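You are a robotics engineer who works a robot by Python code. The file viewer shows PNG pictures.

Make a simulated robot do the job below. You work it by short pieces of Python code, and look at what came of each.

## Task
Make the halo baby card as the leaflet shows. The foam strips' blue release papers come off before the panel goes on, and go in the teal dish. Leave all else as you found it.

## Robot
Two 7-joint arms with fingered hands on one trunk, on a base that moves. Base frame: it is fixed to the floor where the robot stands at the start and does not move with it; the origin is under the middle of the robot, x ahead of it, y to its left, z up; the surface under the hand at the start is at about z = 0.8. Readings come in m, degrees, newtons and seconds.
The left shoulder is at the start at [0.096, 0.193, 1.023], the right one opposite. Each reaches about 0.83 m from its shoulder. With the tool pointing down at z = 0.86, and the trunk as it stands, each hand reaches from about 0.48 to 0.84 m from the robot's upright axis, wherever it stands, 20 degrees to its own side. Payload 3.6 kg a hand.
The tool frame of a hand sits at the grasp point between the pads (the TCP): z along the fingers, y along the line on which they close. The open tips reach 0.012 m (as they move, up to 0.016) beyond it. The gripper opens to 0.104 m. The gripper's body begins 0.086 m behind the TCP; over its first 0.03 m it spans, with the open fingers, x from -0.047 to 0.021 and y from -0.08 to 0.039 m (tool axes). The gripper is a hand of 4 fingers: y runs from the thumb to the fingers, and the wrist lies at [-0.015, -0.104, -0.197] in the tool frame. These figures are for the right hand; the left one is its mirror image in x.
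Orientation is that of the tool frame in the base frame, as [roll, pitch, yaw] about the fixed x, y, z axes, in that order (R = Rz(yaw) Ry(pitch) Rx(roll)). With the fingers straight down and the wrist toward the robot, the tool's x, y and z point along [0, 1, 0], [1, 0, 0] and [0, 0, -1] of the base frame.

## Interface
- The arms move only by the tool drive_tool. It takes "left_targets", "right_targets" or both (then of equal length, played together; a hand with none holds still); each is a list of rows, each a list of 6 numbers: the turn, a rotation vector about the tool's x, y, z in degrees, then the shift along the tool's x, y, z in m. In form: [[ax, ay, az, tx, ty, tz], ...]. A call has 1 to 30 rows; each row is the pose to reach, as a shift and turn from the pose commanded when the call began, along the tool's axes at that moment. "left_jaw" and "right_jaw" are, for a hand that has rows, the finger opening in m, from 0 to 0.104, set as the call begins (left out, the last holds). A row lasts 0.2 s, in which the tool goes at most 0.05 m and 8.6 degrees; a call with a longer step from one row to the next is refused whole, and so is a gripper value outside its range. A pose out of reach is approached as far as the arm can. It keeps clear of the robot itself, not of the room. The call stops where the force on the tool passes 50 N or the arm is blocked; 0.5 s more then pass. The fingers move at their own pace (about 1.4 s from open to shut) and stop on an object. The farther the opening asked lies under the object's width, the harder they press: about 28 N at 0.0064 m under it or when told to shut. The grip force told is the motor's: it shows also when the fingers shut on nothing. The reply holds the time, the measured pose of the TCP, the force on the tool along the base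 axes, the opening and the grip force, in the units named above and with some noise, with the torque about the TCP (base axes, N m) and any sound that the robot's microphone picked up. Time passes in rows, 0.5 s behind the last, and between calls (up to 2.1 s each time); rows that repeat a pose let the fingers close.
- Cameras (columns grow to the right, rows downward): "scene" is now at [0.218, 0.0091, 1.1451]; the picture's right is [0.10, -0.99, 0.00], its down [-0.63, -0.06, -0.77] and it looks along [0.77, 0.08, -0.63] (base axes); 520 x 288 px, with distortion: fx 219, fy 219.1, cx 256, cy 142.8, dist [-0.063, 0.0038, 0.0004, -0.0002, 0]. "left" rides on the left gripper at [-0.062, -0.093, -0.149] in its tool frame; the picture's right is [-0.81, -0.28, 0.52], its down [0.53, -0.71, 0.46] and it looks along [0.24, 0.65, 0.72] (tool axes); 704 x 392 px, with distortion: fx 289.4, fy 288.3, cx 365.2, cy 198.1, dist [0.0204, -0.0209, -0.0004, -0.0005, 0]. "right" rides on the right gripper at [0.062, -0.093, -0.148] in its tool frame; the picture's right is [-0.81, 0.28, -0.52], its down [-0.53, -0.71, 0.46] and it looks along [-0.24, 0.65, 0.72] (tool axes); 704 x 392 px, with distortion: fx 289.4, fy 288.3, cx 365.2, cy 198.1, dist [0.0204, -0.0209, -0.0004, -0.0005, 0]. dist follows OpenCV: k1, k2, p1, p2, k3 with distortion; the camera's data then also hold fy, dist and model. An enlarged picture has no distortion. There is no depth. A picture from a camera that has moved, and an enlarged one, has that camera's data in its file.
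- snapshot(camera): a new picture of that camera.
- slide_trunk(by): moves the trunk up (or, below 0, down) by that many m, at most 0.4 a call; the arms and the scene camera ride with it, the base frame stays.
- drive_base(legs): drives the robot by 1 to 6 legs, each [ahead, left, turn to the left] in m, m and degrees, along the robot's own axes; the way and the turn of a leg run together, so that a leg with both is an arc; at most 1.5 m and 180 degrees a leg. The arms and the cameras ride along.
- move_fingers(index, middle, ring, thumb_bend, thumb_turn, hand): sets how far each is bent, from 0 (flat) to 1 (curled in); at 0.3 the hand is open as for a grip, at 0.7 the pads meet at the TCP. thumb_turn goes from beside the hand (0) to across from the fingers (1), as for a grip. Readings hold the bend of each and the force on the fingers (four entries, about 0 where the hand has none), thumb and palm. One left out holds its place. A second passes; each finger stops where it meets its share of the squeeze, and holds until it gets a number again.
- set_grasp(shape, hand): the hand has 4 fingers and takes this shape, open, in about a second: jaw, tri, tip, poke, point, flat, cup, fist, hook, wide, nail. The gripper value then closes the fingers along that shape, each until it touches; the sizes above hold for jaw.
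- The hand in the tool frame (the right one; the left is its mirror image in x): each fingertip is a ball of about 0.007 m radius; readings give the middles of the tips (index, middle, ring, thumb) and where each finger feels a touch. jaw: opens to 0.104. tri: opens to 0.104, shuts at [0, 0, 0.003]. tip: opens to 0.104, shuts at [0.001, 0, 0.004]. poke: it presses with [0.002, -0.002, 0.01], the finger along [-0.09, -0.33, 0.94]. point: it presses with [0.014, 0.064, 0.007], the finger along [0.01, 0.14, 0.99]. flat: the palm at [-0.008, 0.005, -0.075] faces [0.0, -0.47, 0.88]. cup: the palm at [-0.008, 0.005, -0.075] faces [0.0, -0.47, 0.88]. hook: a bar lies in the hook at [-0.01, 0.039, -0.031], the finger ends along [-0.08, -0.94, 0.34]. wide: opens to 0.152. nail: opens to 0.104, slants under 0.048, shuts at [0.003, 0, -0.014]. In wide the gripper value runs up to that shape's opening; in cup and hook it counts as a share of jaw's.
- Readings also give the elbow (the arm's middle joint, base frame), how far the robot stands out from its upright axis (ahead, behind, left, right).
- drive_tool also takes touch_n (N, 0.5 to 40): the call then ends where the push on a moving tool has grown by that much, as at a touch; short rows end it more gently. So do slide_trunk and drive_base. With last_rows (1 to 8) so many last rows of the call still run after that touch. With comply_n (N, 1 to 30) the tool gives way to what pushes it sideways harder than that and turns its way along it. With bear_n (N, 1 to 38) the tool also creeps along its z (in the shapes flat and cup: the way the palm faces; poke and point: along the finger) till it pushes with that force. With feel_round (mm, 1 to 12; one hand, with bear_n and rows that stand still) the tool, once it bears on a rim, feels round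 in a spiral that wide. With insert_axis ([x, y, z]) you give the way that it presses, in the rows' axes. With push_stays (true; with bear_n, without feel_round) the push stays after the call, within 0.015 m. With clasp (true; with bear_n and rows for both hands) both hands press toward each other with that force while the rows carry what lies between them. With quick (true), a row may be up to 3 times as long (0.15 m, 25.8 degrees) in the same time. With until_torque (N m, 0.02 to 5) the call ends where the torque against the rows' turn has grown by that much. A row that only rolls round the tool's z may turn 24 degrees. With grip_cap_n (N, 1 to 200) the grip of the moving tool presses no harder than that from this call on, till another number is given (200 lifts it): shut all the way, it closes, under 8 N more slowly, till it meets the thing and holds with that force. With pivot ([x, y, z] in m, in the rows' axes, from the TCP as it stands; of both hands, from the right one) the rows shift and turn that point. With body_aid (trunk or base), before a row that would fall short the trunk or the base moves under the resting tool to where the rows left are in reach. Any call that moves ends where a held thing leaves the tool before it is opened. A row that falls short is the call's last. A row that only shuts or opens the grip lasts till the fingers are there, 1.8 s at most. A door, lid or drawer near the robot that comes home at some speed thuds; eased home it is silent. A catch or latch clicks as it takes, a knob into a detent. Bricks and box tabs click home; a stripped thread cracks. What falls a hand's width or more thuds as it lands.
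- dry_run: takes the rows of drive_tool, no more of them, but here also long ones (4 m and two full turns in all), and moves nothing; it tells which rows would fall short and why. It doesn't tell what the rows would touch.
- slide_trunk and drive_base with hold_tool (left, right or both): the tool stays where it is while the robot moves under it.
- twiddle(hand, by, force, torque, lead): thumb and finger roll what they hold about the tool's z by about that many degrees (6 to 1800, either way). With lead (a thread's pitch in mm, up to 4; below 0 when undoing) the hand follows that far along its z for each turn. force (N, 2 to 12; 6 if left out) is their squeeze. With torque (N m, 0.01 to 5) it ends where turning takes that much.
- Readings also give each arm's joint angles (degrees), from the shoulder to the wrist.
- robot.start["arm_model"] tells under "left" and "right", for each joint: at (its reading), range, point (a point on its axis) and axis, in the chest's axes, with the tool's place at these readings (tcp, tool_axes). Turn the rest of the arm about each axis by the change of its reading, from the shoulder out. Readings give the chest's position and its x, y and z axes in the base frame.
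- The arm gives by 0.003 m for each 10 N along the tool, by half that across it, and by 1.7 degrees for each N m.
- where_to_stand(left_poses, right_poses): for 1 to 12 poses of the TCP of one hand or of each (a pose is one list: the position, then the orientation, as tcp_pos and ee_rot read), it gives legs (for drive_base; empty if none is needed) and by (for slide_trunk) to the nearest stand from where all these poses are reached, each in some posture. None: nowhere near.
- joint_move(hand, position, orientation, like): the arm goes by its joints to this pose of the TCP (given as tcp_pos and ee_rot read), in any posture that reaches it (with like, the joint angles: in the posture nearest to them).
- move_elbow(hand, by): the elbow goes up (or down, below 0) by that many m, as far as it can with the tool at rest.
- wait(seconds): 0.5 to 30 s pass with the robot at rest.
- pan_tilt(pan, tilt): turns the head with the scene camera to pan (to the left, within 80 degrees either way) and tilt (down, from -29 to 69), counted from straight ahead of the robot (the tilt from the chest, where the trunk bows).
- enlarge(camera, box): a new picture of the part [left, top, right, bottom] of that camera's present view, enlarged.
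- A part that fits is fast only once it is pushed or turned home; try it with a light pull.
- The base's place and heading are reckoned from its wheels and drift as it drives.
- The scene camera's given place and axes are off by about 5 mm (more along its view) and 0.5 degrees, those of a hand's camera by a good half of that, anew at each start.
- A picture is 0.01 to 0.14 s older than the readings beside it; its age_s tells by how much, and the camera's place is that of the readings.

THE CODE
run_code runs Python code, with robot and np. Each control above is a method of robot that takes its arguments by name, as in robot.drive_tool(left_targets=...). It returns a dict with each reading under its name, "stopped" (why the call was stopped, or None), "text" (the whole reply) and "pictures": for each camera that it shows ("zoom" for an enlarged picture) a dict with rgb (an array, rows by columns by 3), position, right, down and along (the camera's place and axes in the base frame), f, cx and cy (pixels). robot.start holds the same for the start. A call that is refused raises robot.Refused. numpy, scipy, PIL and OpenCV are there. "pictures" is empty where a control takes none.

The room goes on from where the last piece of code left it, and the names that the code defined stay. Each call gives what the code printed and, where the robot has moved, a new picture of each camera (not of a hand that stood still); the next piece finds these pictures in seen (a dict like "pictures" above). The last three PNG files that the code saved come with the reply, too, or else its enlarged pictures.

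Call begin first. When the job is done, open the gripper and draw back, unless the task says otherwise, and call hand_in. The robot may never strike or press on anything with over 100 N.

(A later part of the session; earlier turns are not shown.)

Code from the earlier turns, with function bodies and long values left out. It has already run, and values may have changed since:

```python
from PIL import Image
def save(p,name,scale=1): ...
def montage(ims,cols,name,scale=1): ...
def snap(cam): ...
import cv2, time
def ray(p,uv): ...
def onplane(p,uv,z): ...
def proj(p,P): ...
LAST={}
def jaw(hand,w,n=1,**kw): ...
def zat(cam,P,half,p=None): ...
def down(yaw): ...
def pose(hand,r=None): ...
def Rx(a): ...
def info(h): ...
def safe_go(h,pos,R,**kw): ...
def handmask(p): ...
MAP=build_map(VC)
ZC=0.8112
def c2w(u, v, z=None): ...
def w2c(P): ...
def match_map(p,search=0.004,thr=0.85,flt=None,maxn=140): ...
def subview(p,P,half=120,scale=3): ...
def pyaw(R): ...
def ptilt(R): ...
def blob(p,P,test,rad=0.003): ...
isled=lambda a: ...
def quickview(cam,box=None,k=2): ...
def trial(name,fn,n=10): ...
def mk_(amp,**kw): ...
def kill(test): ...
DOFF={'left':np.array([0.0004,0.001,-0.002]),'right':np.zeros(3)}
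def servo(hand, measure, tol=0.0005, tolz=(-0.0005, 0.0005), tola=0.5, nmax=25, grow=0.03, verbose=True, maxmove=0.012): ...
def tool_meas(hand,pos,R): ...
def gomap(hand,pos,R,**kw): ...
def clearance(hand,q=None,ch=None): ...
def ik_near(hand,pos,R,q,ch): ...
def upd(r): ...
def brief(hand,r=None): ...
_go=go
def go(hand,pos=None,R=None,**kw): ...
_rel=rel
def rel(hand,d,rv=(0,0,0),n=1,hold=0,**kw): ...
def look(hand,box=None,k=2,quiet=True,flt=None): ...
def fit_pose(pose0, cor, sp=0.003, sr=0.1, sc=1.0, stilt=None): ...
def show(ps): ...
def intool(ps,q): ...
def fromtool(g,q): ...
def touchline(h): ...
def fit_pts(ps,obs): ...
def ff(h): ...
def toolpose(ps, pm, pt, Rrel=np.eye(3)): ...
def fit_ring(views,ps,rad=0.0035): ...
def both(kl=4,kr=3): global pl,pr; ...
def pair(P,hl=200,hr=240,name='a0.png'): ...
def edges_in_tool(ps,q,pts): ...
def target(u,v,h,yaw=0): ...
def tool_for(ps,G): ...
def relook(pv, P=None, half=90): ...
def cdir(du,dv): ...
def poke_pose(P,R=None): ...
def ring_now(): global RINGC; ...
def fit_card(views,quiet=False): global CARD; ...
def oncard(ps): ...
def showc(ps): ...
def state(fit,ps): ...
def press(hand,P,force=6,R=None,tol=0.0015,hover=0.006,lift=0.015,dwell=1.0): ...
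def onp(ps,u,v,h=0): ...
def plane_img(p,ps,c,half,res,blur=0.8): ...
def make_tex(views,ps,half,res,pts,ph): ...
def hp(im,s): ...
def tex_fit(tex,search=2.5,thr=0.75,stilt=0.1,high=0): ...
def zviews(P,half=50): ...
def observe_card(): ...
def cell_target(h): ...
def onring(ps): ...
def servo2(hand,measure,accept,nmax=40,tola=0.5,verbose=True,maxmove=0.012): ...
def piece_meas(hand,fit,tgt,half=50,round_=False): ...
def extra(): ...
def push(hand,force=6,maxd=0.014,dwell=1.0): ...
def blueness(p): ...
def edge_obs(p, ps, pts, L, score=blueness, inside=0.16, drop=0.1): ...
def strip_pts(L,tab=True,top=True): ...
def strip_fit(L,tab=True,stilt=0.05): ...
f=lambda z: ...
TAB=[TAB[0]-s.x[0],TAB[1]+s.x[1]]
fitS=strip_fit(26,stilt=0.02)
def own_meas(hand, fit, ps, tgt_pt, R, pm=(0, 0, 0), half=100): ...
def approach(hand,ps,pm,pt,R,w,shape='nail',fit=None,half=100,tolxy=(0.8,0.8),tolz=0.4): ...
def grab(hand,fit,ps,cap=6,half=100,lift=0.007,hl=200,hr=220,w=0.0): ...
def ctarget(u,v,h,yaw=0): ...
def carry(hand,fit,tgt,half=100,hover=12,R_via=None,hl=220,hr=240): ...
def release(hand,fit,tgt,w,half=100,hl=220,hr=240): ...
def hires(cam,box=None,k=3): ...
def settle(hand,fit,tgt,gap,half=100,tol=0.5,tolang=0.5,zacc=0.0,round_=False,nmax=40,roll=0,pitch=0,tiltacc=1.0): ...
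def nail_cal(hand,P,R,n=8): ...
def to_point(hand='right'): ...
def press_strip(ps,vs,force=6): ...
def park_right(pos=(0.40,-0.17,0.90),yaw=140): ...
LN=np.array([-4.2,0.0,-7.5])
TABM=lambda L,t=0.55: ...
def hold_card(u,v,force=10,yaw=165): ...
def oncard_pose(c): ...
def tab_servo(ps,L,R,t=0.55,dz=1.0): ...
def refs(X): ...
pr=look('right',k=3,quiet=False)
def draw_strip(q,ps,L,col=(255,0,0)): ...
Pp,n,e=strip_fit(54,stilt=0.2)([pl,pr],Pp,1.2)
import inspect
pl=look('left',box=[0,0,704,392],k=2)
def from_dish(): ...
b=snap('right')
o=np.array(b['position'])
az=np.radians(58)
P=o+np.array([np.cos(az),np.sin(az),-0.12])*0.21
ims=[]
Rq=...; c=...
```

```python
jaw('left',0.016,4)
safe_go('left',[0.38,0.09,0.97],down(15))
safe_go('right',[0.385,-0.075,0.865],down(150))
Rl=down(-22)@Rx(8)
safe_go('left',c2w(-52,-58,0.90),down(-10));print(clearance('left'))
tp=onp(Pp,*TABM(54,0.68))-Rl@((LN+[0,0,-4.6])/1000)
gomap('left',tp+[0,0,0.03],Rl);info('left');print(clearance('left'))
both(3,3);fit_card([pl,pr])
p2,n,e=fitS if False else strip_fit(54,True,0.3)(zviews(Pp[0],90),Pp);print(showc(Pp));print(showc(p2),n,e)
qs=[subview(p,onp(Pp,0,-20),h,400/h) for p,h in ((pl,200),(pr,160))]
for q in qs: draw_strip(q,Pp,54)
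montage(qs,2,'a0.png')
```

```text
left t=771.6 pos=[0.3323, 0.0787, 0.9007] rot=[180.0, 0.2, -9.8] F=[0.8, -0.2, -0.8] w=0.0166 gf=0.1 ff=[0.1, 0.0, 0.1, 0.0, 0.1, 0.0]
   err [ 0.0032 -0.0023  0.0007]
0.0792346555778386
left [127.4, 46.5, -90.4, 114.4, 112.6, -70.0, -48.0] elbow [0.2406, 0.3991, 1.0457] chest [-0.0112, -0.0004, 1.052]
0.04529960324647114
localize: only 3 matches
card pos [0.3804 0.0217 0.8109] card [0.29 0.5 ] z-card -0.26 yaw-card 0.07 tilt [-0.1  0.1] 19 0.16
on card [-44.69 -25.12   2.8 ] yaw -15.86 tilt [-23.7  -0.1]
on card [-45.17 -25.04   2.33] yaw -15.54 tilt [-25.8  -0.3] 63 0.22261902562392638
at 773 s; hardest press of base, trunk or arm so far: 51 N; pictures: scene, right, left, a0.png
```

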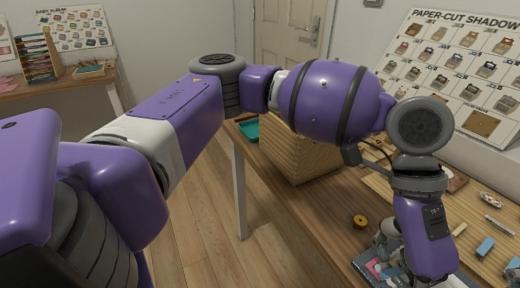

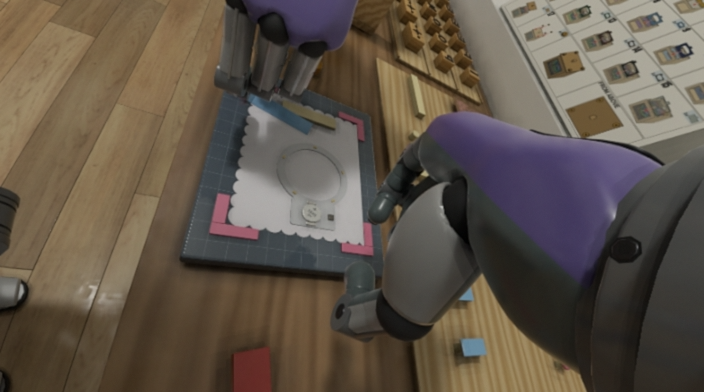

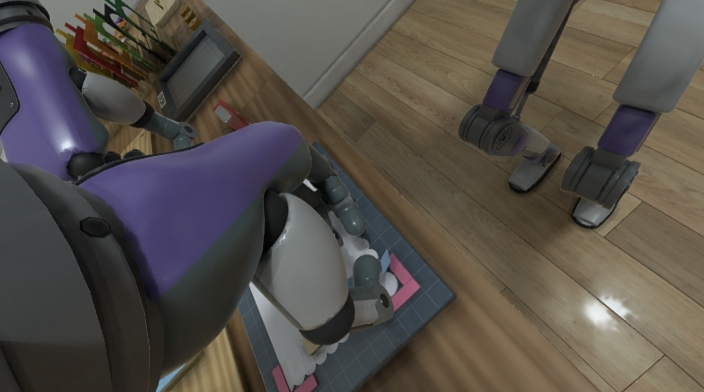

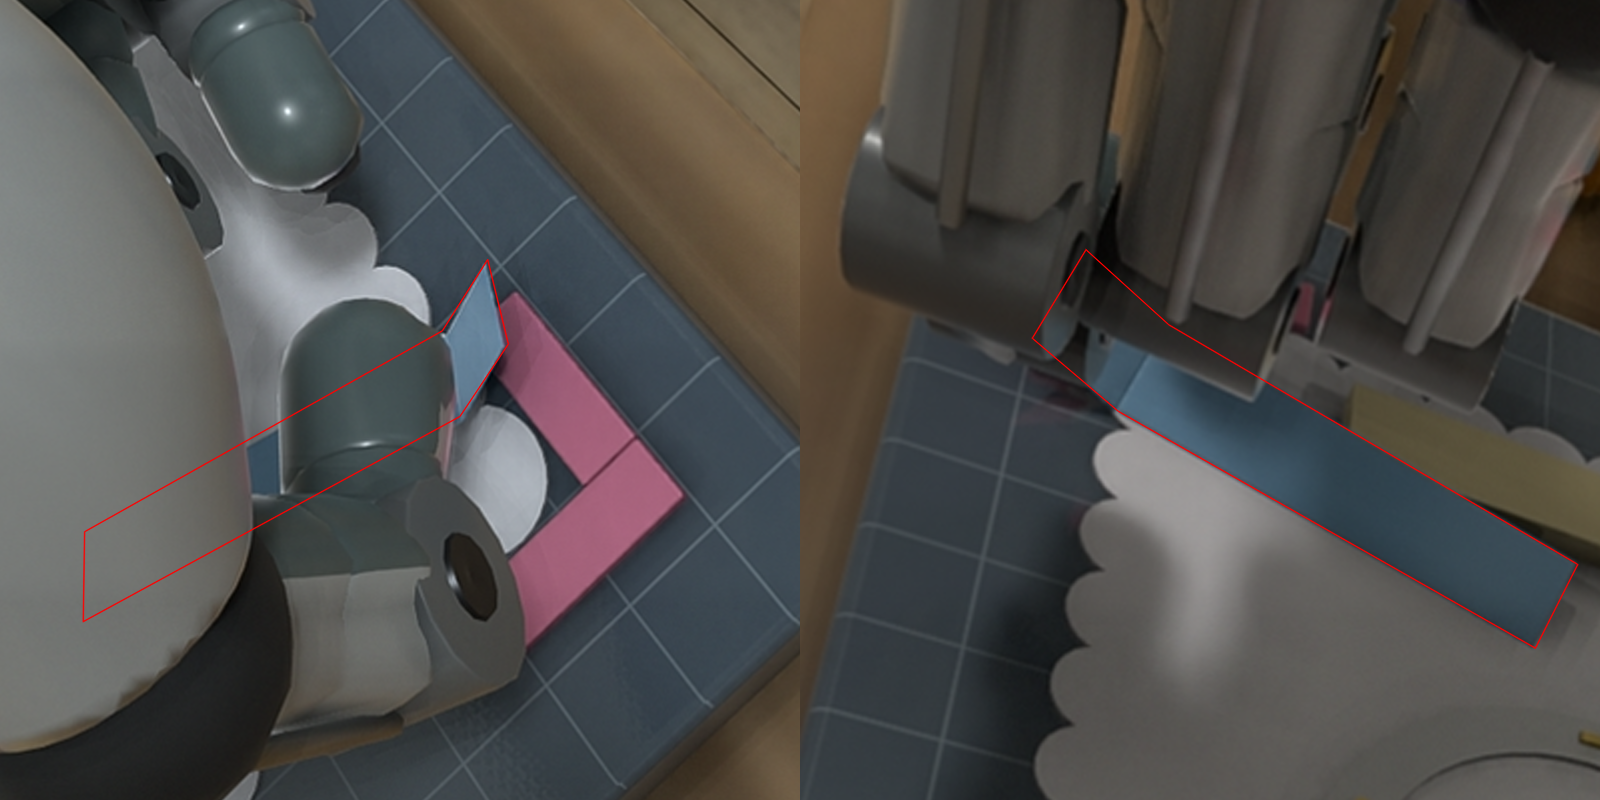

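```python
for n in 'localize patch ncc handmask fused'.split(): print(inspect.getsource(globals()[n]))
print(len(MAP),MAP[0].keys(),[ (type(o),len(o)) for o in MAP[0]['ob']][:3])
A=np.array([m['X'] for m in MAP if not m.get('dead')]);cc=w2c(A)
k=(np.abs(cc[:,0])<110)&(np.abs(cc[:,1])<90)
print(np.c_[cc[k],(A[k,2]-ZC)*1000].round(1).tolist())
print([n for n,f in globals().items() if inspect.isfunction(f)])
```

```text
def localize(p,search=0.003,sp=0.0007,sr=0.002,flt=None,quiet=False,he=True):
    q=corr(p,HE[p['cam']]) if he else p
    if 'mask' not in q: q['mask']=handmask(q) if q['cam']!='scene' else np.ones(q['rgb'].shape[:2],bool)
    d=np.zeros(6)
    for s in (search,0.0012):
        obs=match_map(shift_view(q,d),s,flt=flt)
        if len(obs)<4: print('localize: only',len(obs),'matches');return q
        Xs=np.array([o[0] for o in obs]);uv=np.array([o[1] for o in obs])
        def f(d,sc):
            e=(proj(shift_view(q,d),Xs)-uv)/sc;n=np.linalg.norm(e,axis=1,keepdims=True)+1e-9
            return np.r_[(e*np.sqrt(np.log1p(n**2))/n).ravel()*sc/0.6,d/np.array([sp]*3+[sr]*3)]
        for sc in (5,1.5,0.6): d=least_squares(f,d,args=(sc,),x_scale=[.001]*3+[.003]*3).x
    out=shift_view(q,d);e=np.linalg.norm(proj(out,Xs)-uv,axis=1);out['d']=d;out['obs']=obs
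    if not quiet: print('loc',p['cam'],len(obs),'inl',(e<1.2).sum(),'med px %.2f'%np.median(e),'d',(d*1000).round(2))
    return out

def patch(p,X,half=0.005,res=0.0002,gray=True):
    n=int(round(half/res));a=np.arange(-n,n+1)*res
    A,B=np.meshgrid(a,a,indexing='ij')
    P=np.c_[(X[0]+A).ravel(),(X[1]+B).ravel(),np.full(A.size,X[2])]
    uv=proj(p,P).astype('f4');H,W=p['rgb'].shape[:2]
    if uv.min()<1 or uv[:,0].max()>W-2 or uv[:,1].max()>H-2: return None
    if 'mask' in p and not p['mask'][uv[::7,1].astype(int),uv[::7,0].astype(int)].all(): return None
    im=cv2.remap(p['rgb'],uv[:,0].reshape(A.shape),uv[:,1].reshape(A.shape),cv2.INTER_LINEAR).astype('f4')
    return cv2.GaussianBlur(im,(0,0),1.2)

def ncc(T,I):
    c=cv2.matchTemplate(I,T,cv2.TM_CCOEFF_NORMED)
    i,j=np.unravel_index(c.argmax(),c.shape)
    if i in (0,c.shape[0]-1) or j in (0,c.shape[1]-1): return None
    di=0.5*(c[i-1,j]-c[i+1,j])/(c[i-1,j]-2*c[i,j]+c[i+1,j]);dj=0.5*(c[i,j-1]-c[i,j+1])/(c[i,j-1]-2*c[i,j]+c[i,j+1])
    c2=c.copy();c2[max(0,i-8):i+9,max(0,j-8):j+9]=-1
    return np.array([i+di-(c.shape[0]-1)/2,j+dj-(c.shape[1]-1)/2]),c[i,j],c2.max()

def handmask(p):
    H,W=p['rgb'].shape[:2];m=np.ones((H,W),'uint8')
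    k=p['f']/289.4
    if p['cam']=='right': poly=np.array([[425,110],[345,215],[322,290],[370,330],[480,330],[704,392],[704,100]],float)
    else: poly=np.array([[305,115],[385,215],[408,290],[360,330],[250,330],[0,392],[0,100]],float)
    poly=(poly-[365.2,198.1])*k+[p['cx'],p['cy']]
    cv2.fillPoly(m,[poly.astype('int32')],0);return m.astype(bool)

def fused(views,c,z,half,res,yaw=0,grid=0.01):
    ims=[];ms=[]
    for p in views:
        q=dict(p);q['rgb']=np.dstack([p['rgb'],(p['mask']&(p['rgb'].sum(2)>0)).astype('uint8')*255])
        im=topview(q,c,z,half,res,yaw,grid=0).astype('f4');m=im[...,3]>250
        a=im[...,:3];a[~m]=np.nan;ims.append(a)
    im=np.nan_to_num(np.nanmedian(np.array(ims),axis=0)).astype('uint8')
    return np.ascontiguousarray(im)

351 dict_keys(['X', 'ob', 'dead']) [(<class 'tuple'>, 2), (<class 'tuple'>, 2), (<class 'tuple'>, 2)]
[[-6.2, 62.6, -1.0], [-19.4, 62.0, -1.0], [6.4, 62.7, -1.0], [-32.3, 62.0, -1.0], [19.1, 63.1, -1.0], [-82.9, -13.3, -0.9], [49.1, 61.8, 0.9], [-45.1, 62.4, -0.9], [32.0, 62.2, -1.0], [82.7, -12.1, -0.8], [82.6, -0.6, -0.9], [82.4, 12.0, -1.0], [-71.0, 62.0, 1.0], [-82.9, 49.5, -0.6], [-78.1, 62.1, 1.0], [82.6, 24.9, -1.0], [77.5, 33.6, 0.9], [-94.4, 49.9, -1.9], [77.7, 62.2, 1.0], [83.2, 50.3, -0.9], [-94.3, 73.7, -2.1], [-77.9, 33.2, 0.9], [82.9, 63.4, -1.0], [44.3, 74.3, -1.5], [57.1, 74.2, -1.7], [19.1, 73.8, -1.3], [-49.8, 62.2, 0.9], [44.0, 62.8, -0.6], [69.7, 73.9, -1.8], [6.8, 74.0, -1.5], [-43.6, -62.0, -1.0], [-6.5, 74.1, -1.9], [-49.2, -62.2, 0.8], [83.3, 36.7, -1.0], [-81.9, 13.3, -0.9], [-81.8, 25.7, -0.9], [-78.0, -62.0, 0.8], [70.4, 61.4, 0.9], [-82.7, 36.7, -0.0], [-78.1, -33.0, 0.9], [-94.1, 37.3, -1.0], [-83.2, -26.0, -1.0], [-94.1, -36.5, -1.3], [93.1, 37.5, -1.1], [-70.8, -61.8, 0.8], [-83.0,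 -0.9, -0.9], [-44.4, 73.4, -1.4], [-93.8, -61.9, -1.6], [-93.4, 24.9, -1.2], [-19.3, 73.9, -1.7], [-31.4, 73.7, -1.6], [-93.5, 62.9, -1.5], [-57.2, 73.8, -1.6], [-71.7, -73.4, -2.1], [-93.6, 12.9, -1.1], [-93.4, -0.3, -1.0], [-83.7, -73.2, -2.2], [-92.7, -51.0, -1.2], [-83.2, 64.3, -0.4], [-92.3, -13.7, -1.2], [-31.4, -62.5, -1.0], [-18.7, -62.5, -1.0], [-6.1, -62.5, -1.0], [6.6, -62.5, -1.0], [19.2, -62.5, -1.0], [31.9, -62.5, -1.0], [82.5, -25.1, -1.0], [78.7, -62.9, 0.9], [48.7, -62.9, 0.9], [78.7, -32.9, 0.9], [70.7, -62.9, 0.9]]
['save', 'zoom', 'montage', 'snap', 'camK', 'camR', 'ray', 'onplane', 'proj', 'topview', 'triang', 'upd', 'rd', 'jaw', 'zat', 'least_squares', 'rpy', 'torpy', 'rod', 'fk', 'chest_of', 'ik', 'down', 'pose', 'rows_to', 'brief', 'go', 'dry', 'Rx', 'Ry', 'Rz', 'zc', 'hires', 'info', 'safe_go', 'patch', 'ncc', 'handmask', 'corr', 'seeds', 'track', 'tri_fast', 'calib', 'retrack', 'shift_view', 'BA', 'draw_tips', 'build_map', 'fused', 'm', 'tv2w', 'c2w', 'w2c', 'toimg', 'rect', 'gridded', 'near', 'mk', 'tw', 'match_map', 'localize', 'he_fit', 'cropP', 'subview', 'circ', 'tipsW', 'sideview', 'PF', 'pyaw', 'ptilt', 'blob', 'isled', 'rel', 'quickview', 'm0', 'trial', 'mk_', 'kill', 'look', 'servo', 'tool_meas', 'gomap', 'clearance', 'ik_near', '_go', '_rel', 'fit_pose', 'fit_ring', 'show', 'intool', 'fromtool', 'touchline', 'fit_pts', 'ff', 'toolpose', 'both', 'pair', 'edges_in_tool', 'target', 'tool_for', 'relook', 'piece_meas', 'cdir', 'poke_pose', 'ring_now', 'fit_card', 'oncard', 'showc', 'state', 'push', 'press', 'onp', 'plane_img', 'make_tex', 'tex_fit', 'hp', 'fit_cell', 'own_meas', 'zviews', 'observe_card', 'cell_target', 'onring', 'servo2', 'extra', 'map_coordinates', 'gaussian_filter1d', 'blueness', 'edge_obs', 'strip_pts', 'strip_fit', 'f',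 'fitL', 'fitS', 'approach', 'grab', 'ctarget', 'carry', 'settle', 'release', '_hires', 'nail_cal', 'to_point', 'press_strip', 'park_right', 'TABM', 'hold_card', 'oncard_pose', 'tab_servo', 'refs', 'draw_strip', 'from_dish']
at 773 s; hardest press of base, trunk or arm so far: 51 N; pictures: none, as the robot has not moved
```

```python
q=dict(pl);im=np.array(q['rgb']).copy();im[~q['mask']]//=2
for m_ in MAP:
    if m_.get('dead'): continue
    u,v=proj(q,m_['X'])
    if 0<u<im.shape[1] and 0<v<im.shape[0]: cv2.circle(im,(int(u),int(v)),4,(255,0,0),1)
for X,uv in [(o[0],o[1]) for o in match_map(pl,0.003)]: cv2.circle(im,(int(uv[0]),int(uv[1])),9,(0,255,0),1)
Image.fromarray(im[300:1176,0:700]).resize((1050,1314)).save('a0.png')
```

```text
at 773 s; hardest press of base, trunk or arm so far: 51 N; pictures: a0.png
```

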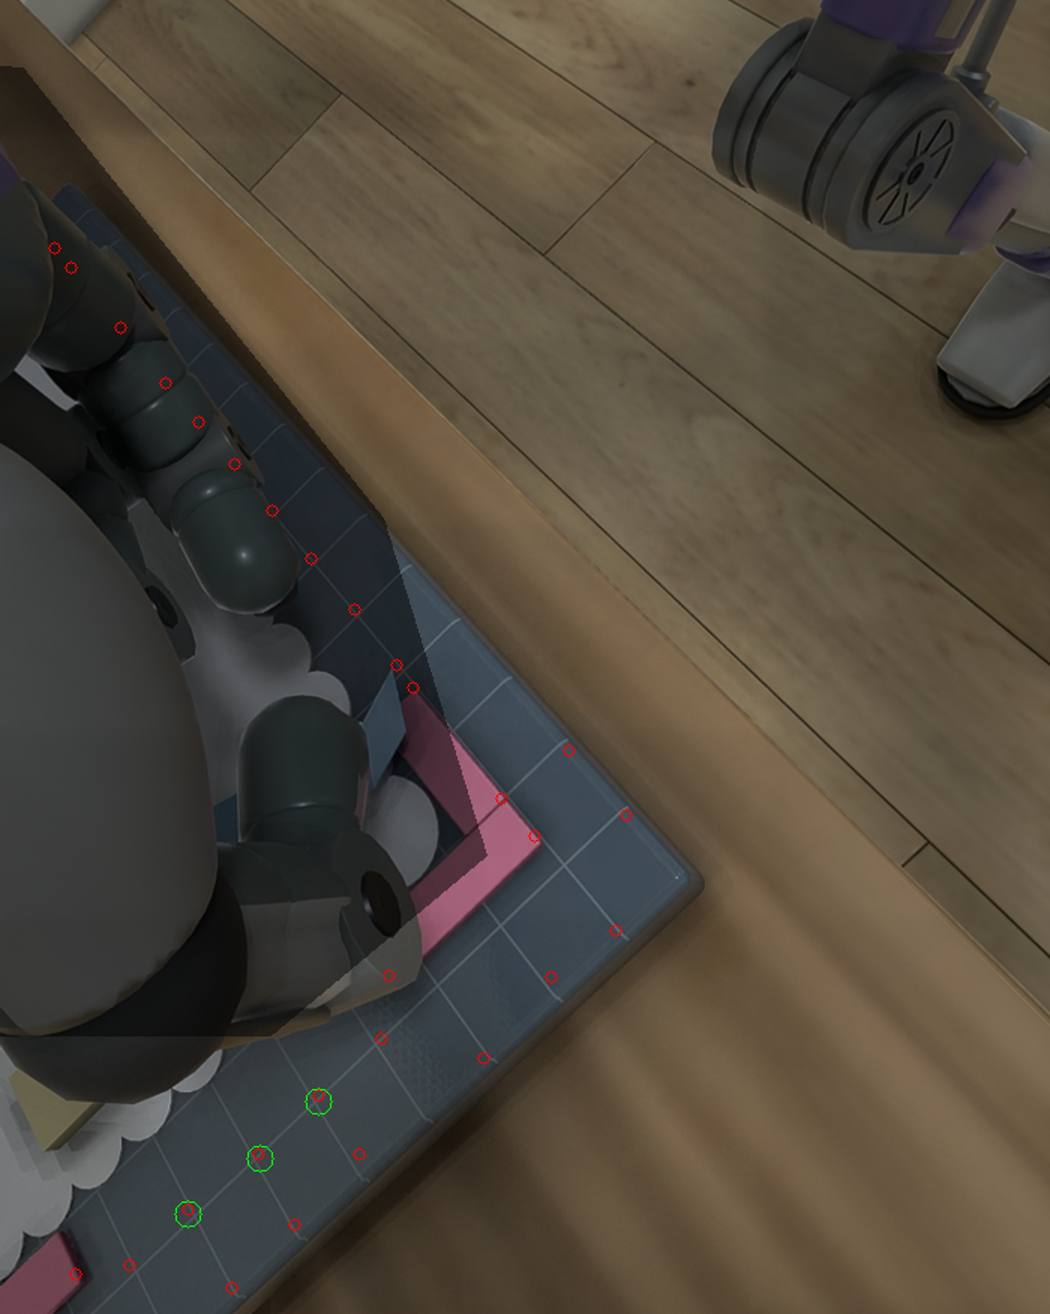

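```python
_handmask=handmask
def handmask(p):
    H,W=p['rgb'].shape[:2];m=np.ones((H,W),'uint8');k=p['f']/289.4
    if p['cam']=='right': poly=np.array([[425,110],[345,215],[322,290],[370,330],[480,330],[704,392],[704,100]],float)
    else: poly=np.array([[300,125],[340,180],[358,225],[378,270],[388,310],[350,325],[320,338],[250,330],[0,392],[0,110]],float)
    poly=(poly-[365.2,198.1])*k+[p['cx'],p['cy']]
    cv2.fillPoly(m,[poly.astype('int32')],0);return m.astype(bool)
q=look('left',k=3,quiet=False)
print(q['tcp'][0],pose('left')[0]+DOFF['left'])
ok=tab_servo(Pp,54,Rl,t=0.68,dz=4.6)
pl=look('left',k=3,quiet=False);pr=look('right',k=3);qs=pair(onp(Pp,0,-32),150,110);brief('left')
```

```text
loc left 6 inl 6 med px 0.29 d [-0.44 -0.48  0.23 -0.1   0.04 -0.53]
[0.3329 0.0782 0.836 ] [0.3325 0.0811 0.8381]
localize: only 3 matches
0.02545282796046419
localize: only 1 matches
   0 [ 0.42 -1.37  3.63] [-0.08  0.1   0.15] [0.1 0. ] 0.0
localize: only 2 matches
   1 [ 0.75  1.77 -0.41] [0.05 0.18 0.03] [0.9 0.1] 0.4
localize: only 1 matches
   2 [-0.26  0.08 -0.18] [-0.04  0.19  0.14] [2. 0.] 1.9
servo ok after 2 [-0.26  0.08 -0.18] [-0.04  0.19  0.14]
localize: only 1 matches
left t=776.2 pos=[0.333, 0.0818, 0.8081] rot=[-172.1, 0.0, -21.9] F=[0.6, -0.8, 1.9] w=0.0169 gf=0.1 ff=[2.0, 0.0, 0.1, 0.1, 0.0, 0.0]
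at 776 s; hardest press of base, trunk or arm so far: 51 N; pictures: scene, left, a0.png
```

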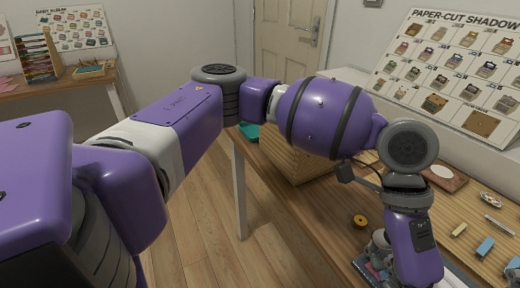

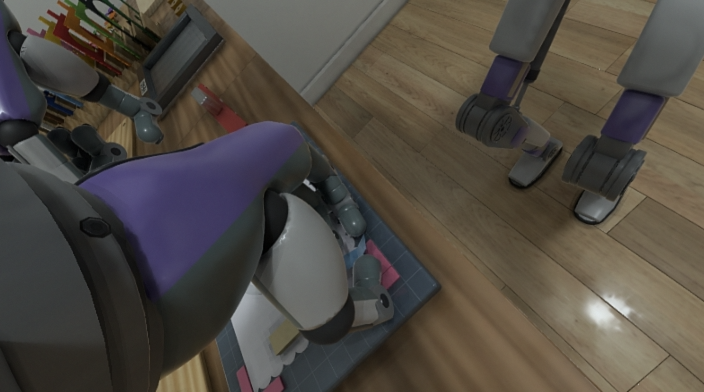

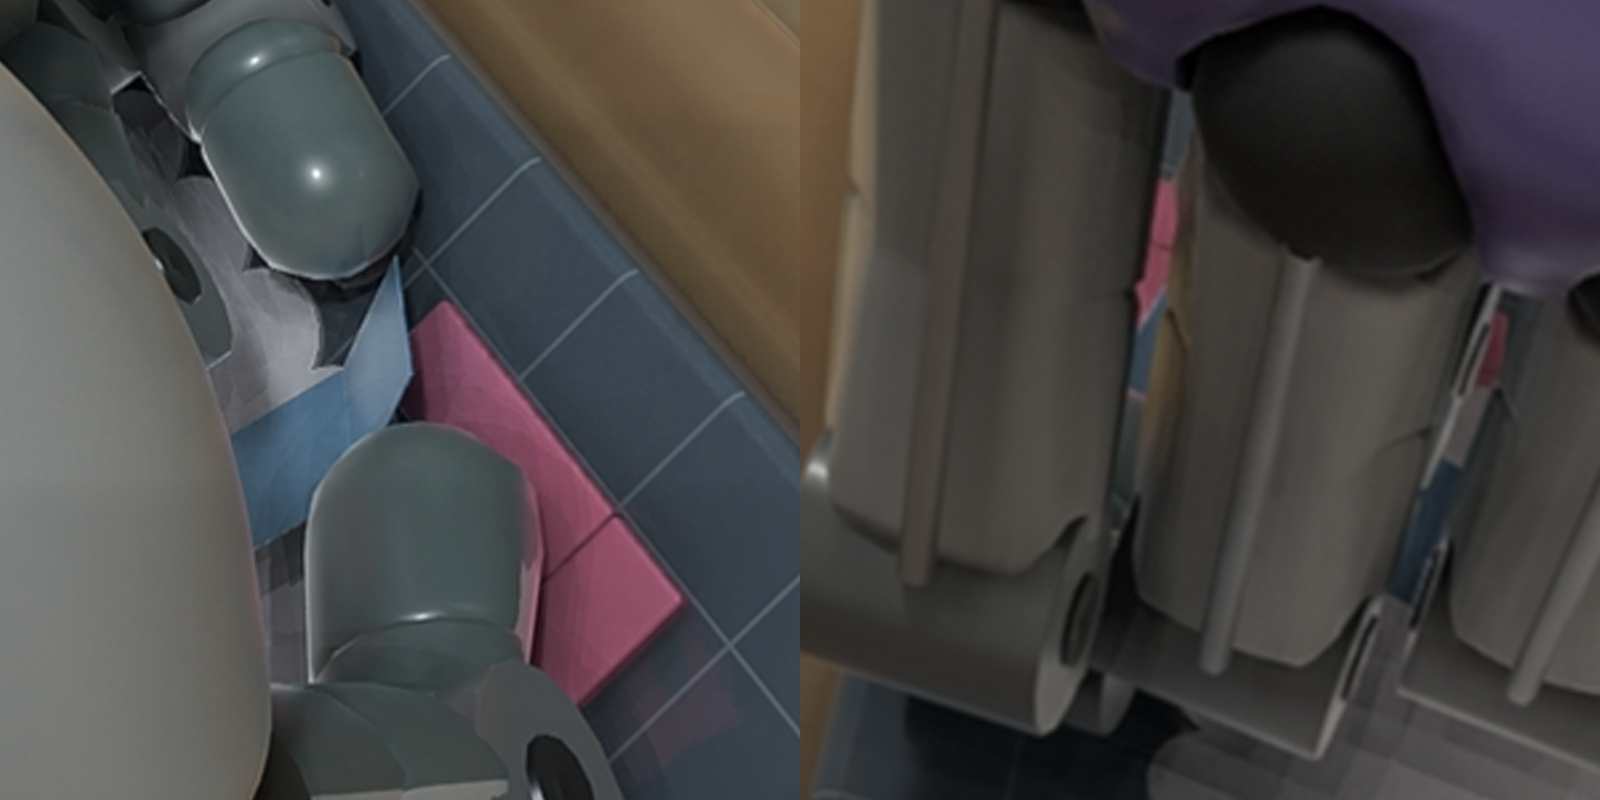

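```python
q=qs[0];touchline('left')
obs=[(onp(Pp,6.35,-27-TAB[0],TAB[1]),(397,257)),(onp(Pp,-6.35,-27-TAB[0],TAB[1]),(412,375)),(onp(Pp,6.35,-27,0),(343,367)),(c2w(-78.6,-62.7,ZC+0.0009),(683,603)),(c2w(-48.8,-62.7,ZC+0.0009),(444,302)),(c2w(-82.2,-62.5,ZC-0.001),(731,645)),(c2w(-43.8,-62.5,ZC-0.001),(426,263))]
for X,uv in obs: print(proj(q,X).round(1),uv,((onplane(q,np.array(uv,float),X[2])-X)*1000).round(2))
c,Rq=pl['tcp']
for t in (0,0.5,0.68,1):
    print(t,[(Rq.T@(onp(Pp,s*6.35,*TABM(54,t)[1:])-c)*1000-LN).round(1) for s in (1,-1)])
```

```text
['left_fingertips: [[-0.0029, 0.015, -0.0136], [0.0085, -0.0047, -0.047], [0.0255, -0.0064, -0.0557], [-0.0024, -0.0162, -0.015]]', 'left_touch: [[-0.0058, 0.0185, -0.007], -, -, -]']
[401.  260.3] (397, 257) [ 0.03 -0.46  0.  ]
[420.1 381.7] (412, 375) [ 0.07 -0.86  0.  ]
[339.1 371. ] (343, 367) [-0.44  0.05  0.  ]
[683.7 598.4] (683, 603) [0.26 0.17 0.  ]
[446.9 299. ] (444, 302) [ 0.32 -0.04  0.  ]
[724.  644.2] (731, 645) [-0.3   0.42  0.  ]
[421.4 262.2] (426, 263) [-0.21  0.37  0.  ]
0 [array([6.9, 5.4, 1. ]), array([ 7.2, -6.9, -2.4])]
0.5 [array([ 1.7,  6.1, -2. ]), array([ 1.9, -6.1, -5.4])]
0.68 [array([-0.2,  6.4, -3.1]), array([ 0.1, -5.9, -6.5])]
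1 [array([-3.5,  6.8, -5. ]), array([-3.3, -5.4, -8.5])]
at 776 s; hardest press of base, trunk or arm so far: 51 N; pictures: none, as the robot has not moved
```

```python
ims=[]
def lshot(h=60):
    c,Rq=pose('left');z=zat('left',c+Rq@np.array([0.004,0,-0.012]),h);ims.append(z);return z
jaw('left',0.0,12,grip_cap_n=3);brief('left');touchline('left');lshot()
rel('left',[0,0,0.004],n=3,hold=2);brief('left');touchline('left');lshot()
rel('left',[0,0,0.008],n=4,hold=2);brief('left');touchline('left');lshot()
upd(robot.wait(seconds=8));brief('left');touchline('left');lshot()
montage(ims,2,'a0.png')
```

```text
left t=779.4 pos=[0.3324, 0.0819, 0.8069] rot=[-172.1, 0.1, -22.0] F=[-0.39, -1.96, 1.48] w=0.0029 gf=2.8 ff=[3.9, 0.1, 0.0, 0.0, 0.1, 0.0]
['left_fingertips: [[-0.0039, 0.0086, -0.0136], [0.0073, -0.0043, -0.0531], [0.025, -0.0063, -0.0599], [-0.0017, -0.0061, -0.0169]]', 'left_touch: [[-0.0058, 0.0078, -0.0071], -, -, -]']
left t=780.5 pos=[0.3323, 0.0825, 0.8091] rot=[-172.0, 0.0, -21.9] F=[-0.1, 0.2, -0.1] w=0.002 gf=2.9 ff=[0.3, 0.0, 0.0, 0.1, 0.3, 0.0] STOPPED: stopped in row 3 (left hand): the held thing left the tool; the commanded pose is now the measured one
['left_fingertips: [[-0.0044, 0.0084, -0.0136], [0.0073, -0.0043, -0.0531], [0.025, -0.0063, -0.0599], [-0.0017, -0.0061, -0.0169]]', 'left_touch: [[-0.0034, 0.001, -0.0162], -, -, [-0.0034, 0.0017, -0.0144]]']
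left t=781.8 pos=[0.3333, 0.0812, 0.8144] rot=[-172.0, 0.0, -22.0] F=[0.1, 0.28, -0.29] w=0.002 gf=2.6 ff=[0.3, 0.0, 0.0, 0.0, 0.3, 0.0]
['left_fingertips: [[-0.0044, 0.0084, -0.0136], [0.0073, -0.0043, -0.0531], [0.025, -0.0063, -0.0599], [-0.0017, -0.0061, -0.0169]]', 'left_touch: [[-0.0032, 0.0011, -0.0145], -, -, [-0.003, 0.0005, -0.0148]]']
left t=789.8 pos=[0.3333, 0.0811, 0.8143] rot=[-172.0, 0.0, -22.0] F=[0.07, 0.07, 0.05] w=0.002 gf=3.2 ff=[0.4, 0.0, 0.1, 0.0, 0.4, 0.0]
['left_fingertips: [[-0.0044, 0.0084, -0.0136], [0.0073, -0.0043, -0.0531], [0.025, -0.0063, -0.0599], [-0.0017, -0.0061, -0.0169]]', 'left_touch: [[-0.0028, 0.0006, -0.0146], -, -, [-0.003, 0.0007, -0.0148]]']
at 790 s; hardest press of base, trunk or arm so far: 51 N; pictures: scene, left, a0.png
```

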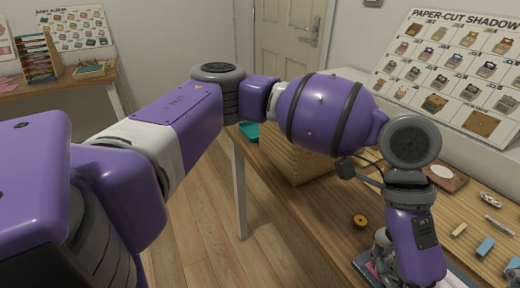

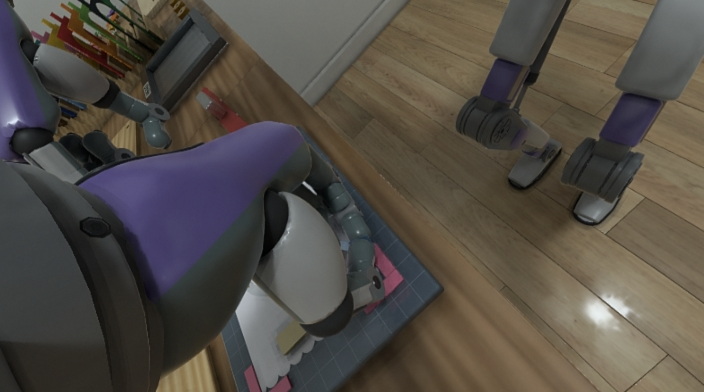

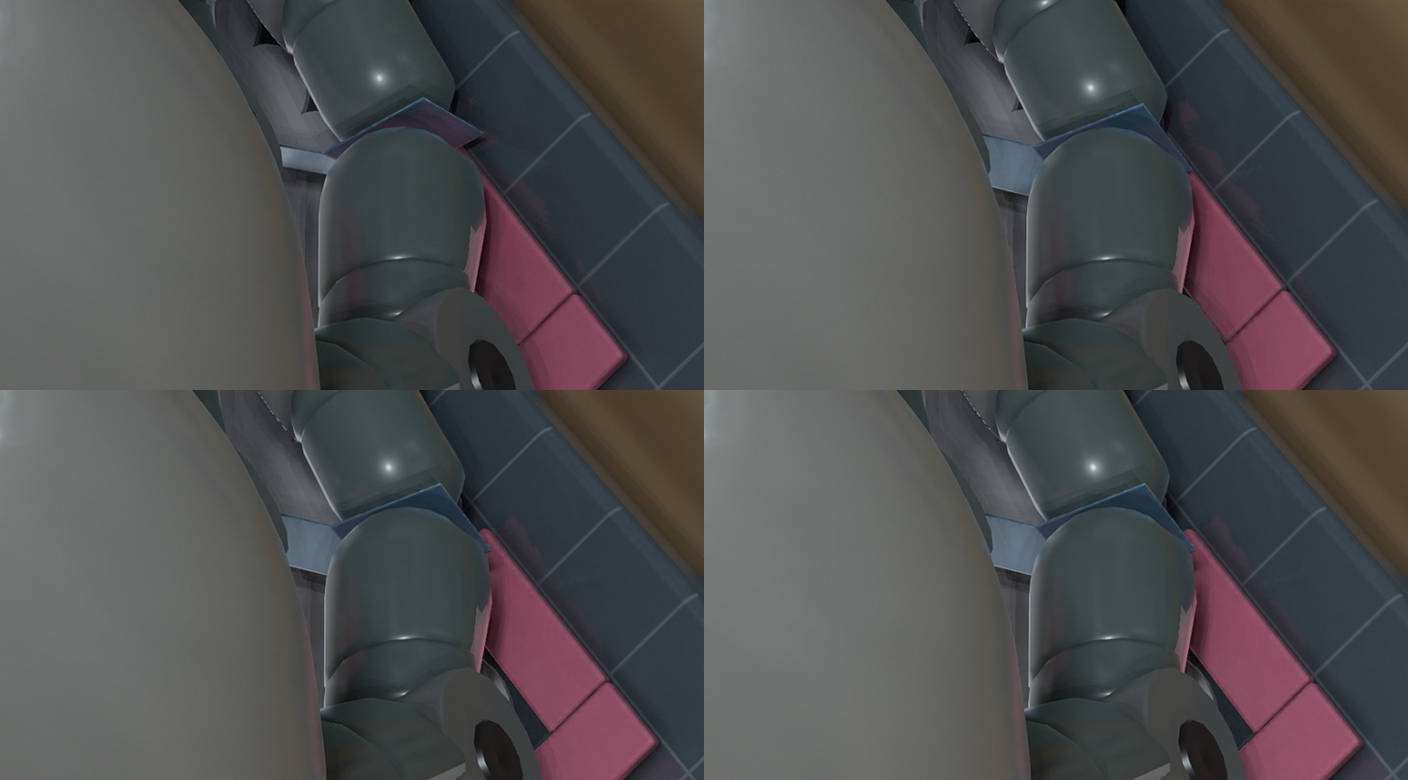

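```python
ims=[]
jaw('left',0.0,8,grip_cap_n=9);brief('left');touchline('left');lshot()
rel('left',[0,0,0.02],n=6,hold=2);brief('left');touchline('left');lshot()
upd(robot.wait(seconds=5));brief('left');touchline('left');lshot()
c,Rq=pose('left');ims.append(zat('right',c+[0.02,0,-0.005],90))
montage(ims,2,'a0.png')
```

```text
left t=791.5 pos=[0.3333, 0.0811, 0.8143] rot=[-172.0, 0.0, -22.0] F=[-0.07, -0.09, -0.23] w=0.0 gf=9.0 ff=[6.6, 0.0, 0.0, 0.1, 6.7, 0.0]
['left_fingertips: [[-0.0046, 0.0065, -0.0139], [0.0081, -0.0015, -0.0592], [0.025, -0.0045, -0.0645], [-0.0019, -0.0054, -0.016]]', 'left_touch: [[-0.0014, 0.0013, -0.0111], -, -, [-0.0011, 0.0012, -0.01]]']
left t=793.2 pos=[0.3331, 0.0819, 0.8355] rot=[-172.0, 0.0, -22.0] F=[-0.24, 0.0, -0.18] w=0.0 gf=8.8 ff=[6.6, 0.0, 0.1, 0.0, 6.6, 0.0]
['left_fingertips: [[-0.0046, 0.0065, -0.0139], [0.0081, -0.0015, -0.0592], [0.025, -0.0045, -0.0645], [-0.0019, -0.0054, -0.016]]', 'left_touch: [[-0.001, 0.001, -0.0106], -, -, [-0.0014, 0.0016, -0.0105]]']
left t=798.2 pos=[0.3331, 0.0819, 0.8354] rot=[-172.0, 0.0, -22.0] F=[-0.03, -0.01, -0.15] w=0.0 gf=9.1 ff=[7.9, 0.0, 0.0, 0.0, 7.9, 0.0]
['left_fingertips: [[-0.0033, 0.0058, -0.0143], [0.0081, -0.0015, -0.0592], [0.025, -0.0045, -0.0645], [-0.0027, -0.004, -0.0159]]', 'left_touch: [[-0.0027, 0.001, -0.0132], -, -, [-0.0044, 0.0011, -0.0137]]']
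at 798 s; hardest press of base, trunk or arm so far: 51 N; pictures: scene, left, a0.png
```

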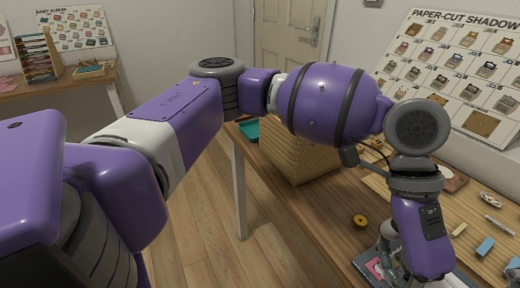

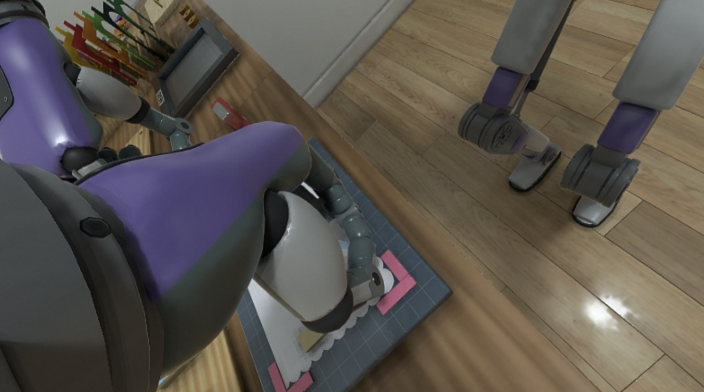

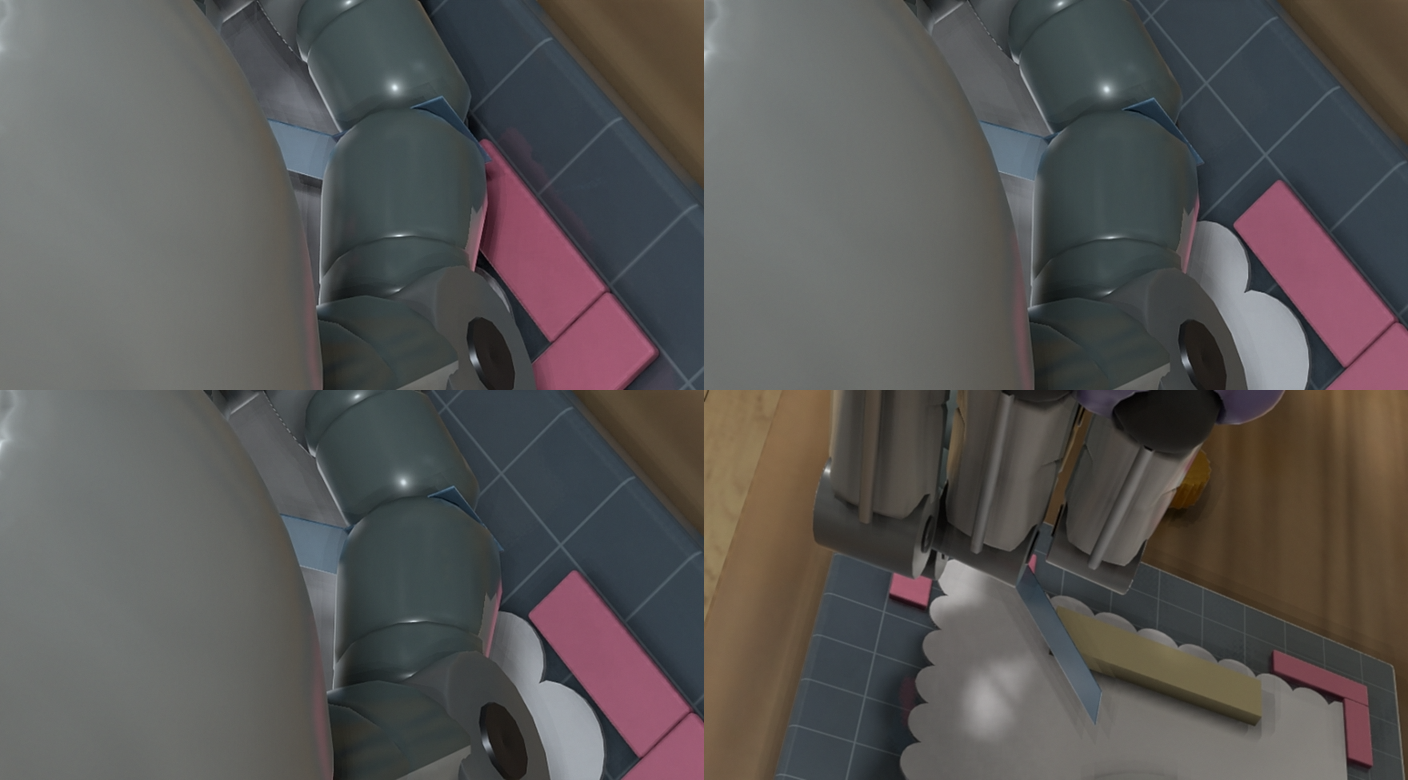

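```python
def held():
    print(LAST['left_tcp_pos'],ff('left')[[0,4]],LAST['left_grip_width'],LAST['stopped'])
    if LAST['stopped']: raise RuntimeError('stopped')
def to_dish(xy,z=0.835,yaw=80):
    p0,R0=pose('left')
    go('left',[p0[0]+0.02,p0[1],0.90],R0,step=0.015);held()
    safe_go('left',[0.41,0.10,1.03],down(55),step=0.02);held();lshot()
    safe_go('left',[0.41,0.33,1.04],down(80),step=0.025);held()
    safe_go('left',[xy[0],xy[1]+0.005,1.03],down(yaw),step=0.025);held();lshot()
    _go('left',[xy[0],xy[1],0.90],down(yaw),step=0.02);held()
    _go('left',[xy[0],xy[1],z],down(yaw),touch_n=3);held()
ims=[]
to_dish((0.42,0.548))
save(hires('left',[200,100,560,392],3),'a0.png');montage(ims,2,'a1.png')
```

```text
[0.3524, 0.0808, 0.8973] [8.1 8.1] 0.0 None
left t=802.6 pos=[0.412, 0.0992, 1.0326] rot=[-180.0, 0.1, 55.2] F=[0.1, -0.5, 0.4] w=0.0 gf=9.0 ff=[9.4, 0.1, 0.0, 0.0, 9.4, 0.0]
   err [ 0.002  -0.0008  0.0026]
[0.412, 0.0992, 1.0326] [9.4 9.4] 0.0 None
left t=805.1 pos=[0.4072, 0.3313, 1.0395] rot=[-179.8, 0.0, 80.0] F=[0.0, 0.0, 0.5] w=0.0 gf=9.2 ff=[9.3, 0.0, 0.0, 0.1, 9.2, 0.1]
   err [-0.0028  0.0013 -0.0005]
[0.4072, 0.3313, 1.0395] [9.3 9.2] 0.0 None
left t=807.4 pos=[0.4228, 0.5522, 1.0343] rot=[-179.9, -0.1, 79.6] F=[0.1, 0.4, -0.3] w=0.0 gf=8.5 ff=[9.1, 0.0, 0.1, 0.0, 9.1, 0.0]
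   err [ 0.0028 -0.0008  0.0043]
[0.4228, 0.5522, 1.0343] [9.1 9.1] 0.0 None
left t=809.2 pos=[0.4218, 0.5498, 0.8974] rot=[179.9, -0.4, 80.3] F=[-0.6, -0.6, 0.1] w=0.0 gf=8.9 ff=[0.0, 0.1, 0.1, 0.0, 0.0, 0.0]
   err [ 0.0018  0.0018 -0.0026]
[0.4218, 0.5498, 0.8974] [0. 0.] 0.0 None
[0.4189, 0.5474, 0.8353] [6.6 6.6] 0.0 None
at 812 s; hardest press of base, trunk or arm so far: 51 N; pictures: scene, left, a0.png, a1.png
```

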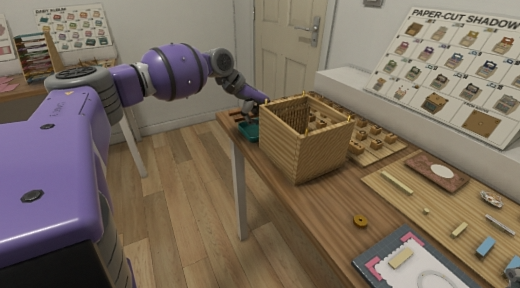

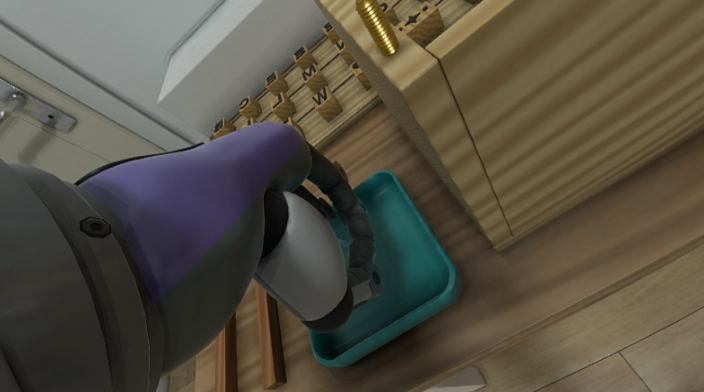

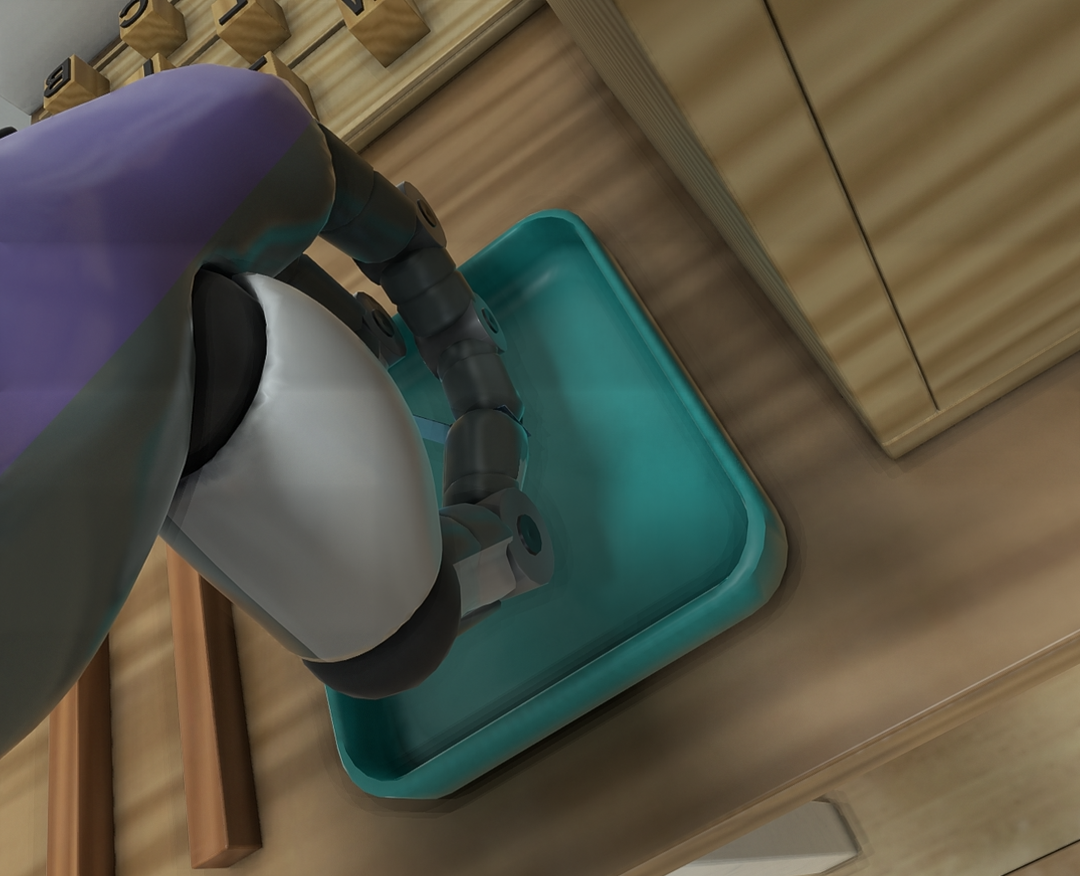

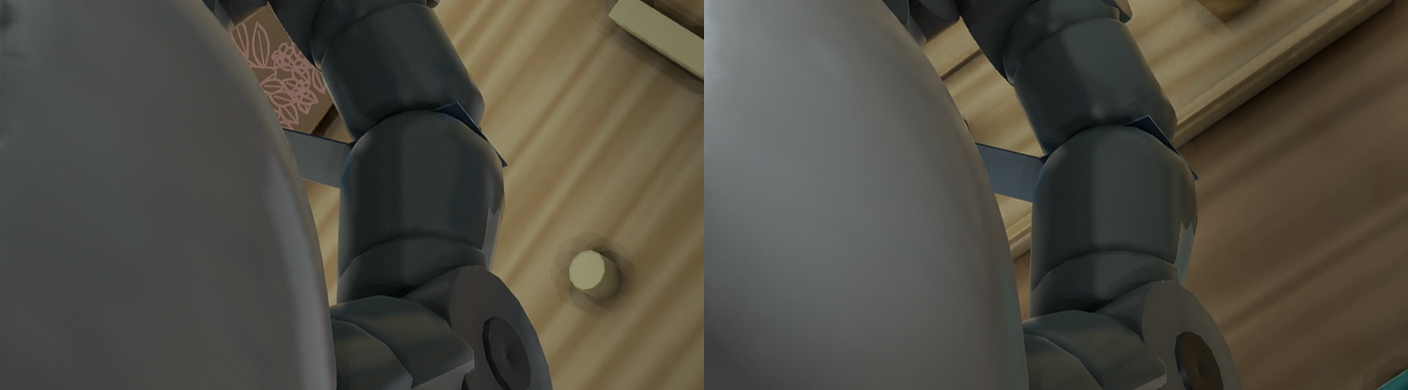

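```python
_rel('left',[0,0,-0.014],n=6,touch_n=2.5);brief('left')
jaw('left',0.02,6);brief('left')
_go('left',pose('left')[0]+[0,0.004,0.04]);_go('left',[0.43,0.575,0.95],down(80))
save(hires('left',[300,100,660,392],3),'a0.png')
```

```text
left t=813.8 pos=[0.4175, 0.5451, 0.8208] rot=[-179.9, 0.2, 79.8] F=[-0.2, -0.3, 0.0] w=0.0 gf=9.2 ff=[6.5, 0.0, 0.0, 0.0, 6.6, 0.0]
left t=816.1 pos=[0.4176, 0.5451, 0.8209] rot=[-179.9, 0.2, 79.8] F=[-0.11, 0.17, 0.07] w=0.0203 gf=0.0 ff=[0.0, 0.0, 0.0, 0.0, 0.1, 0.1]
at 818 s; hardest press of base, trunk or arm so far: 51 N; pictures: scene, left, a0.png
```

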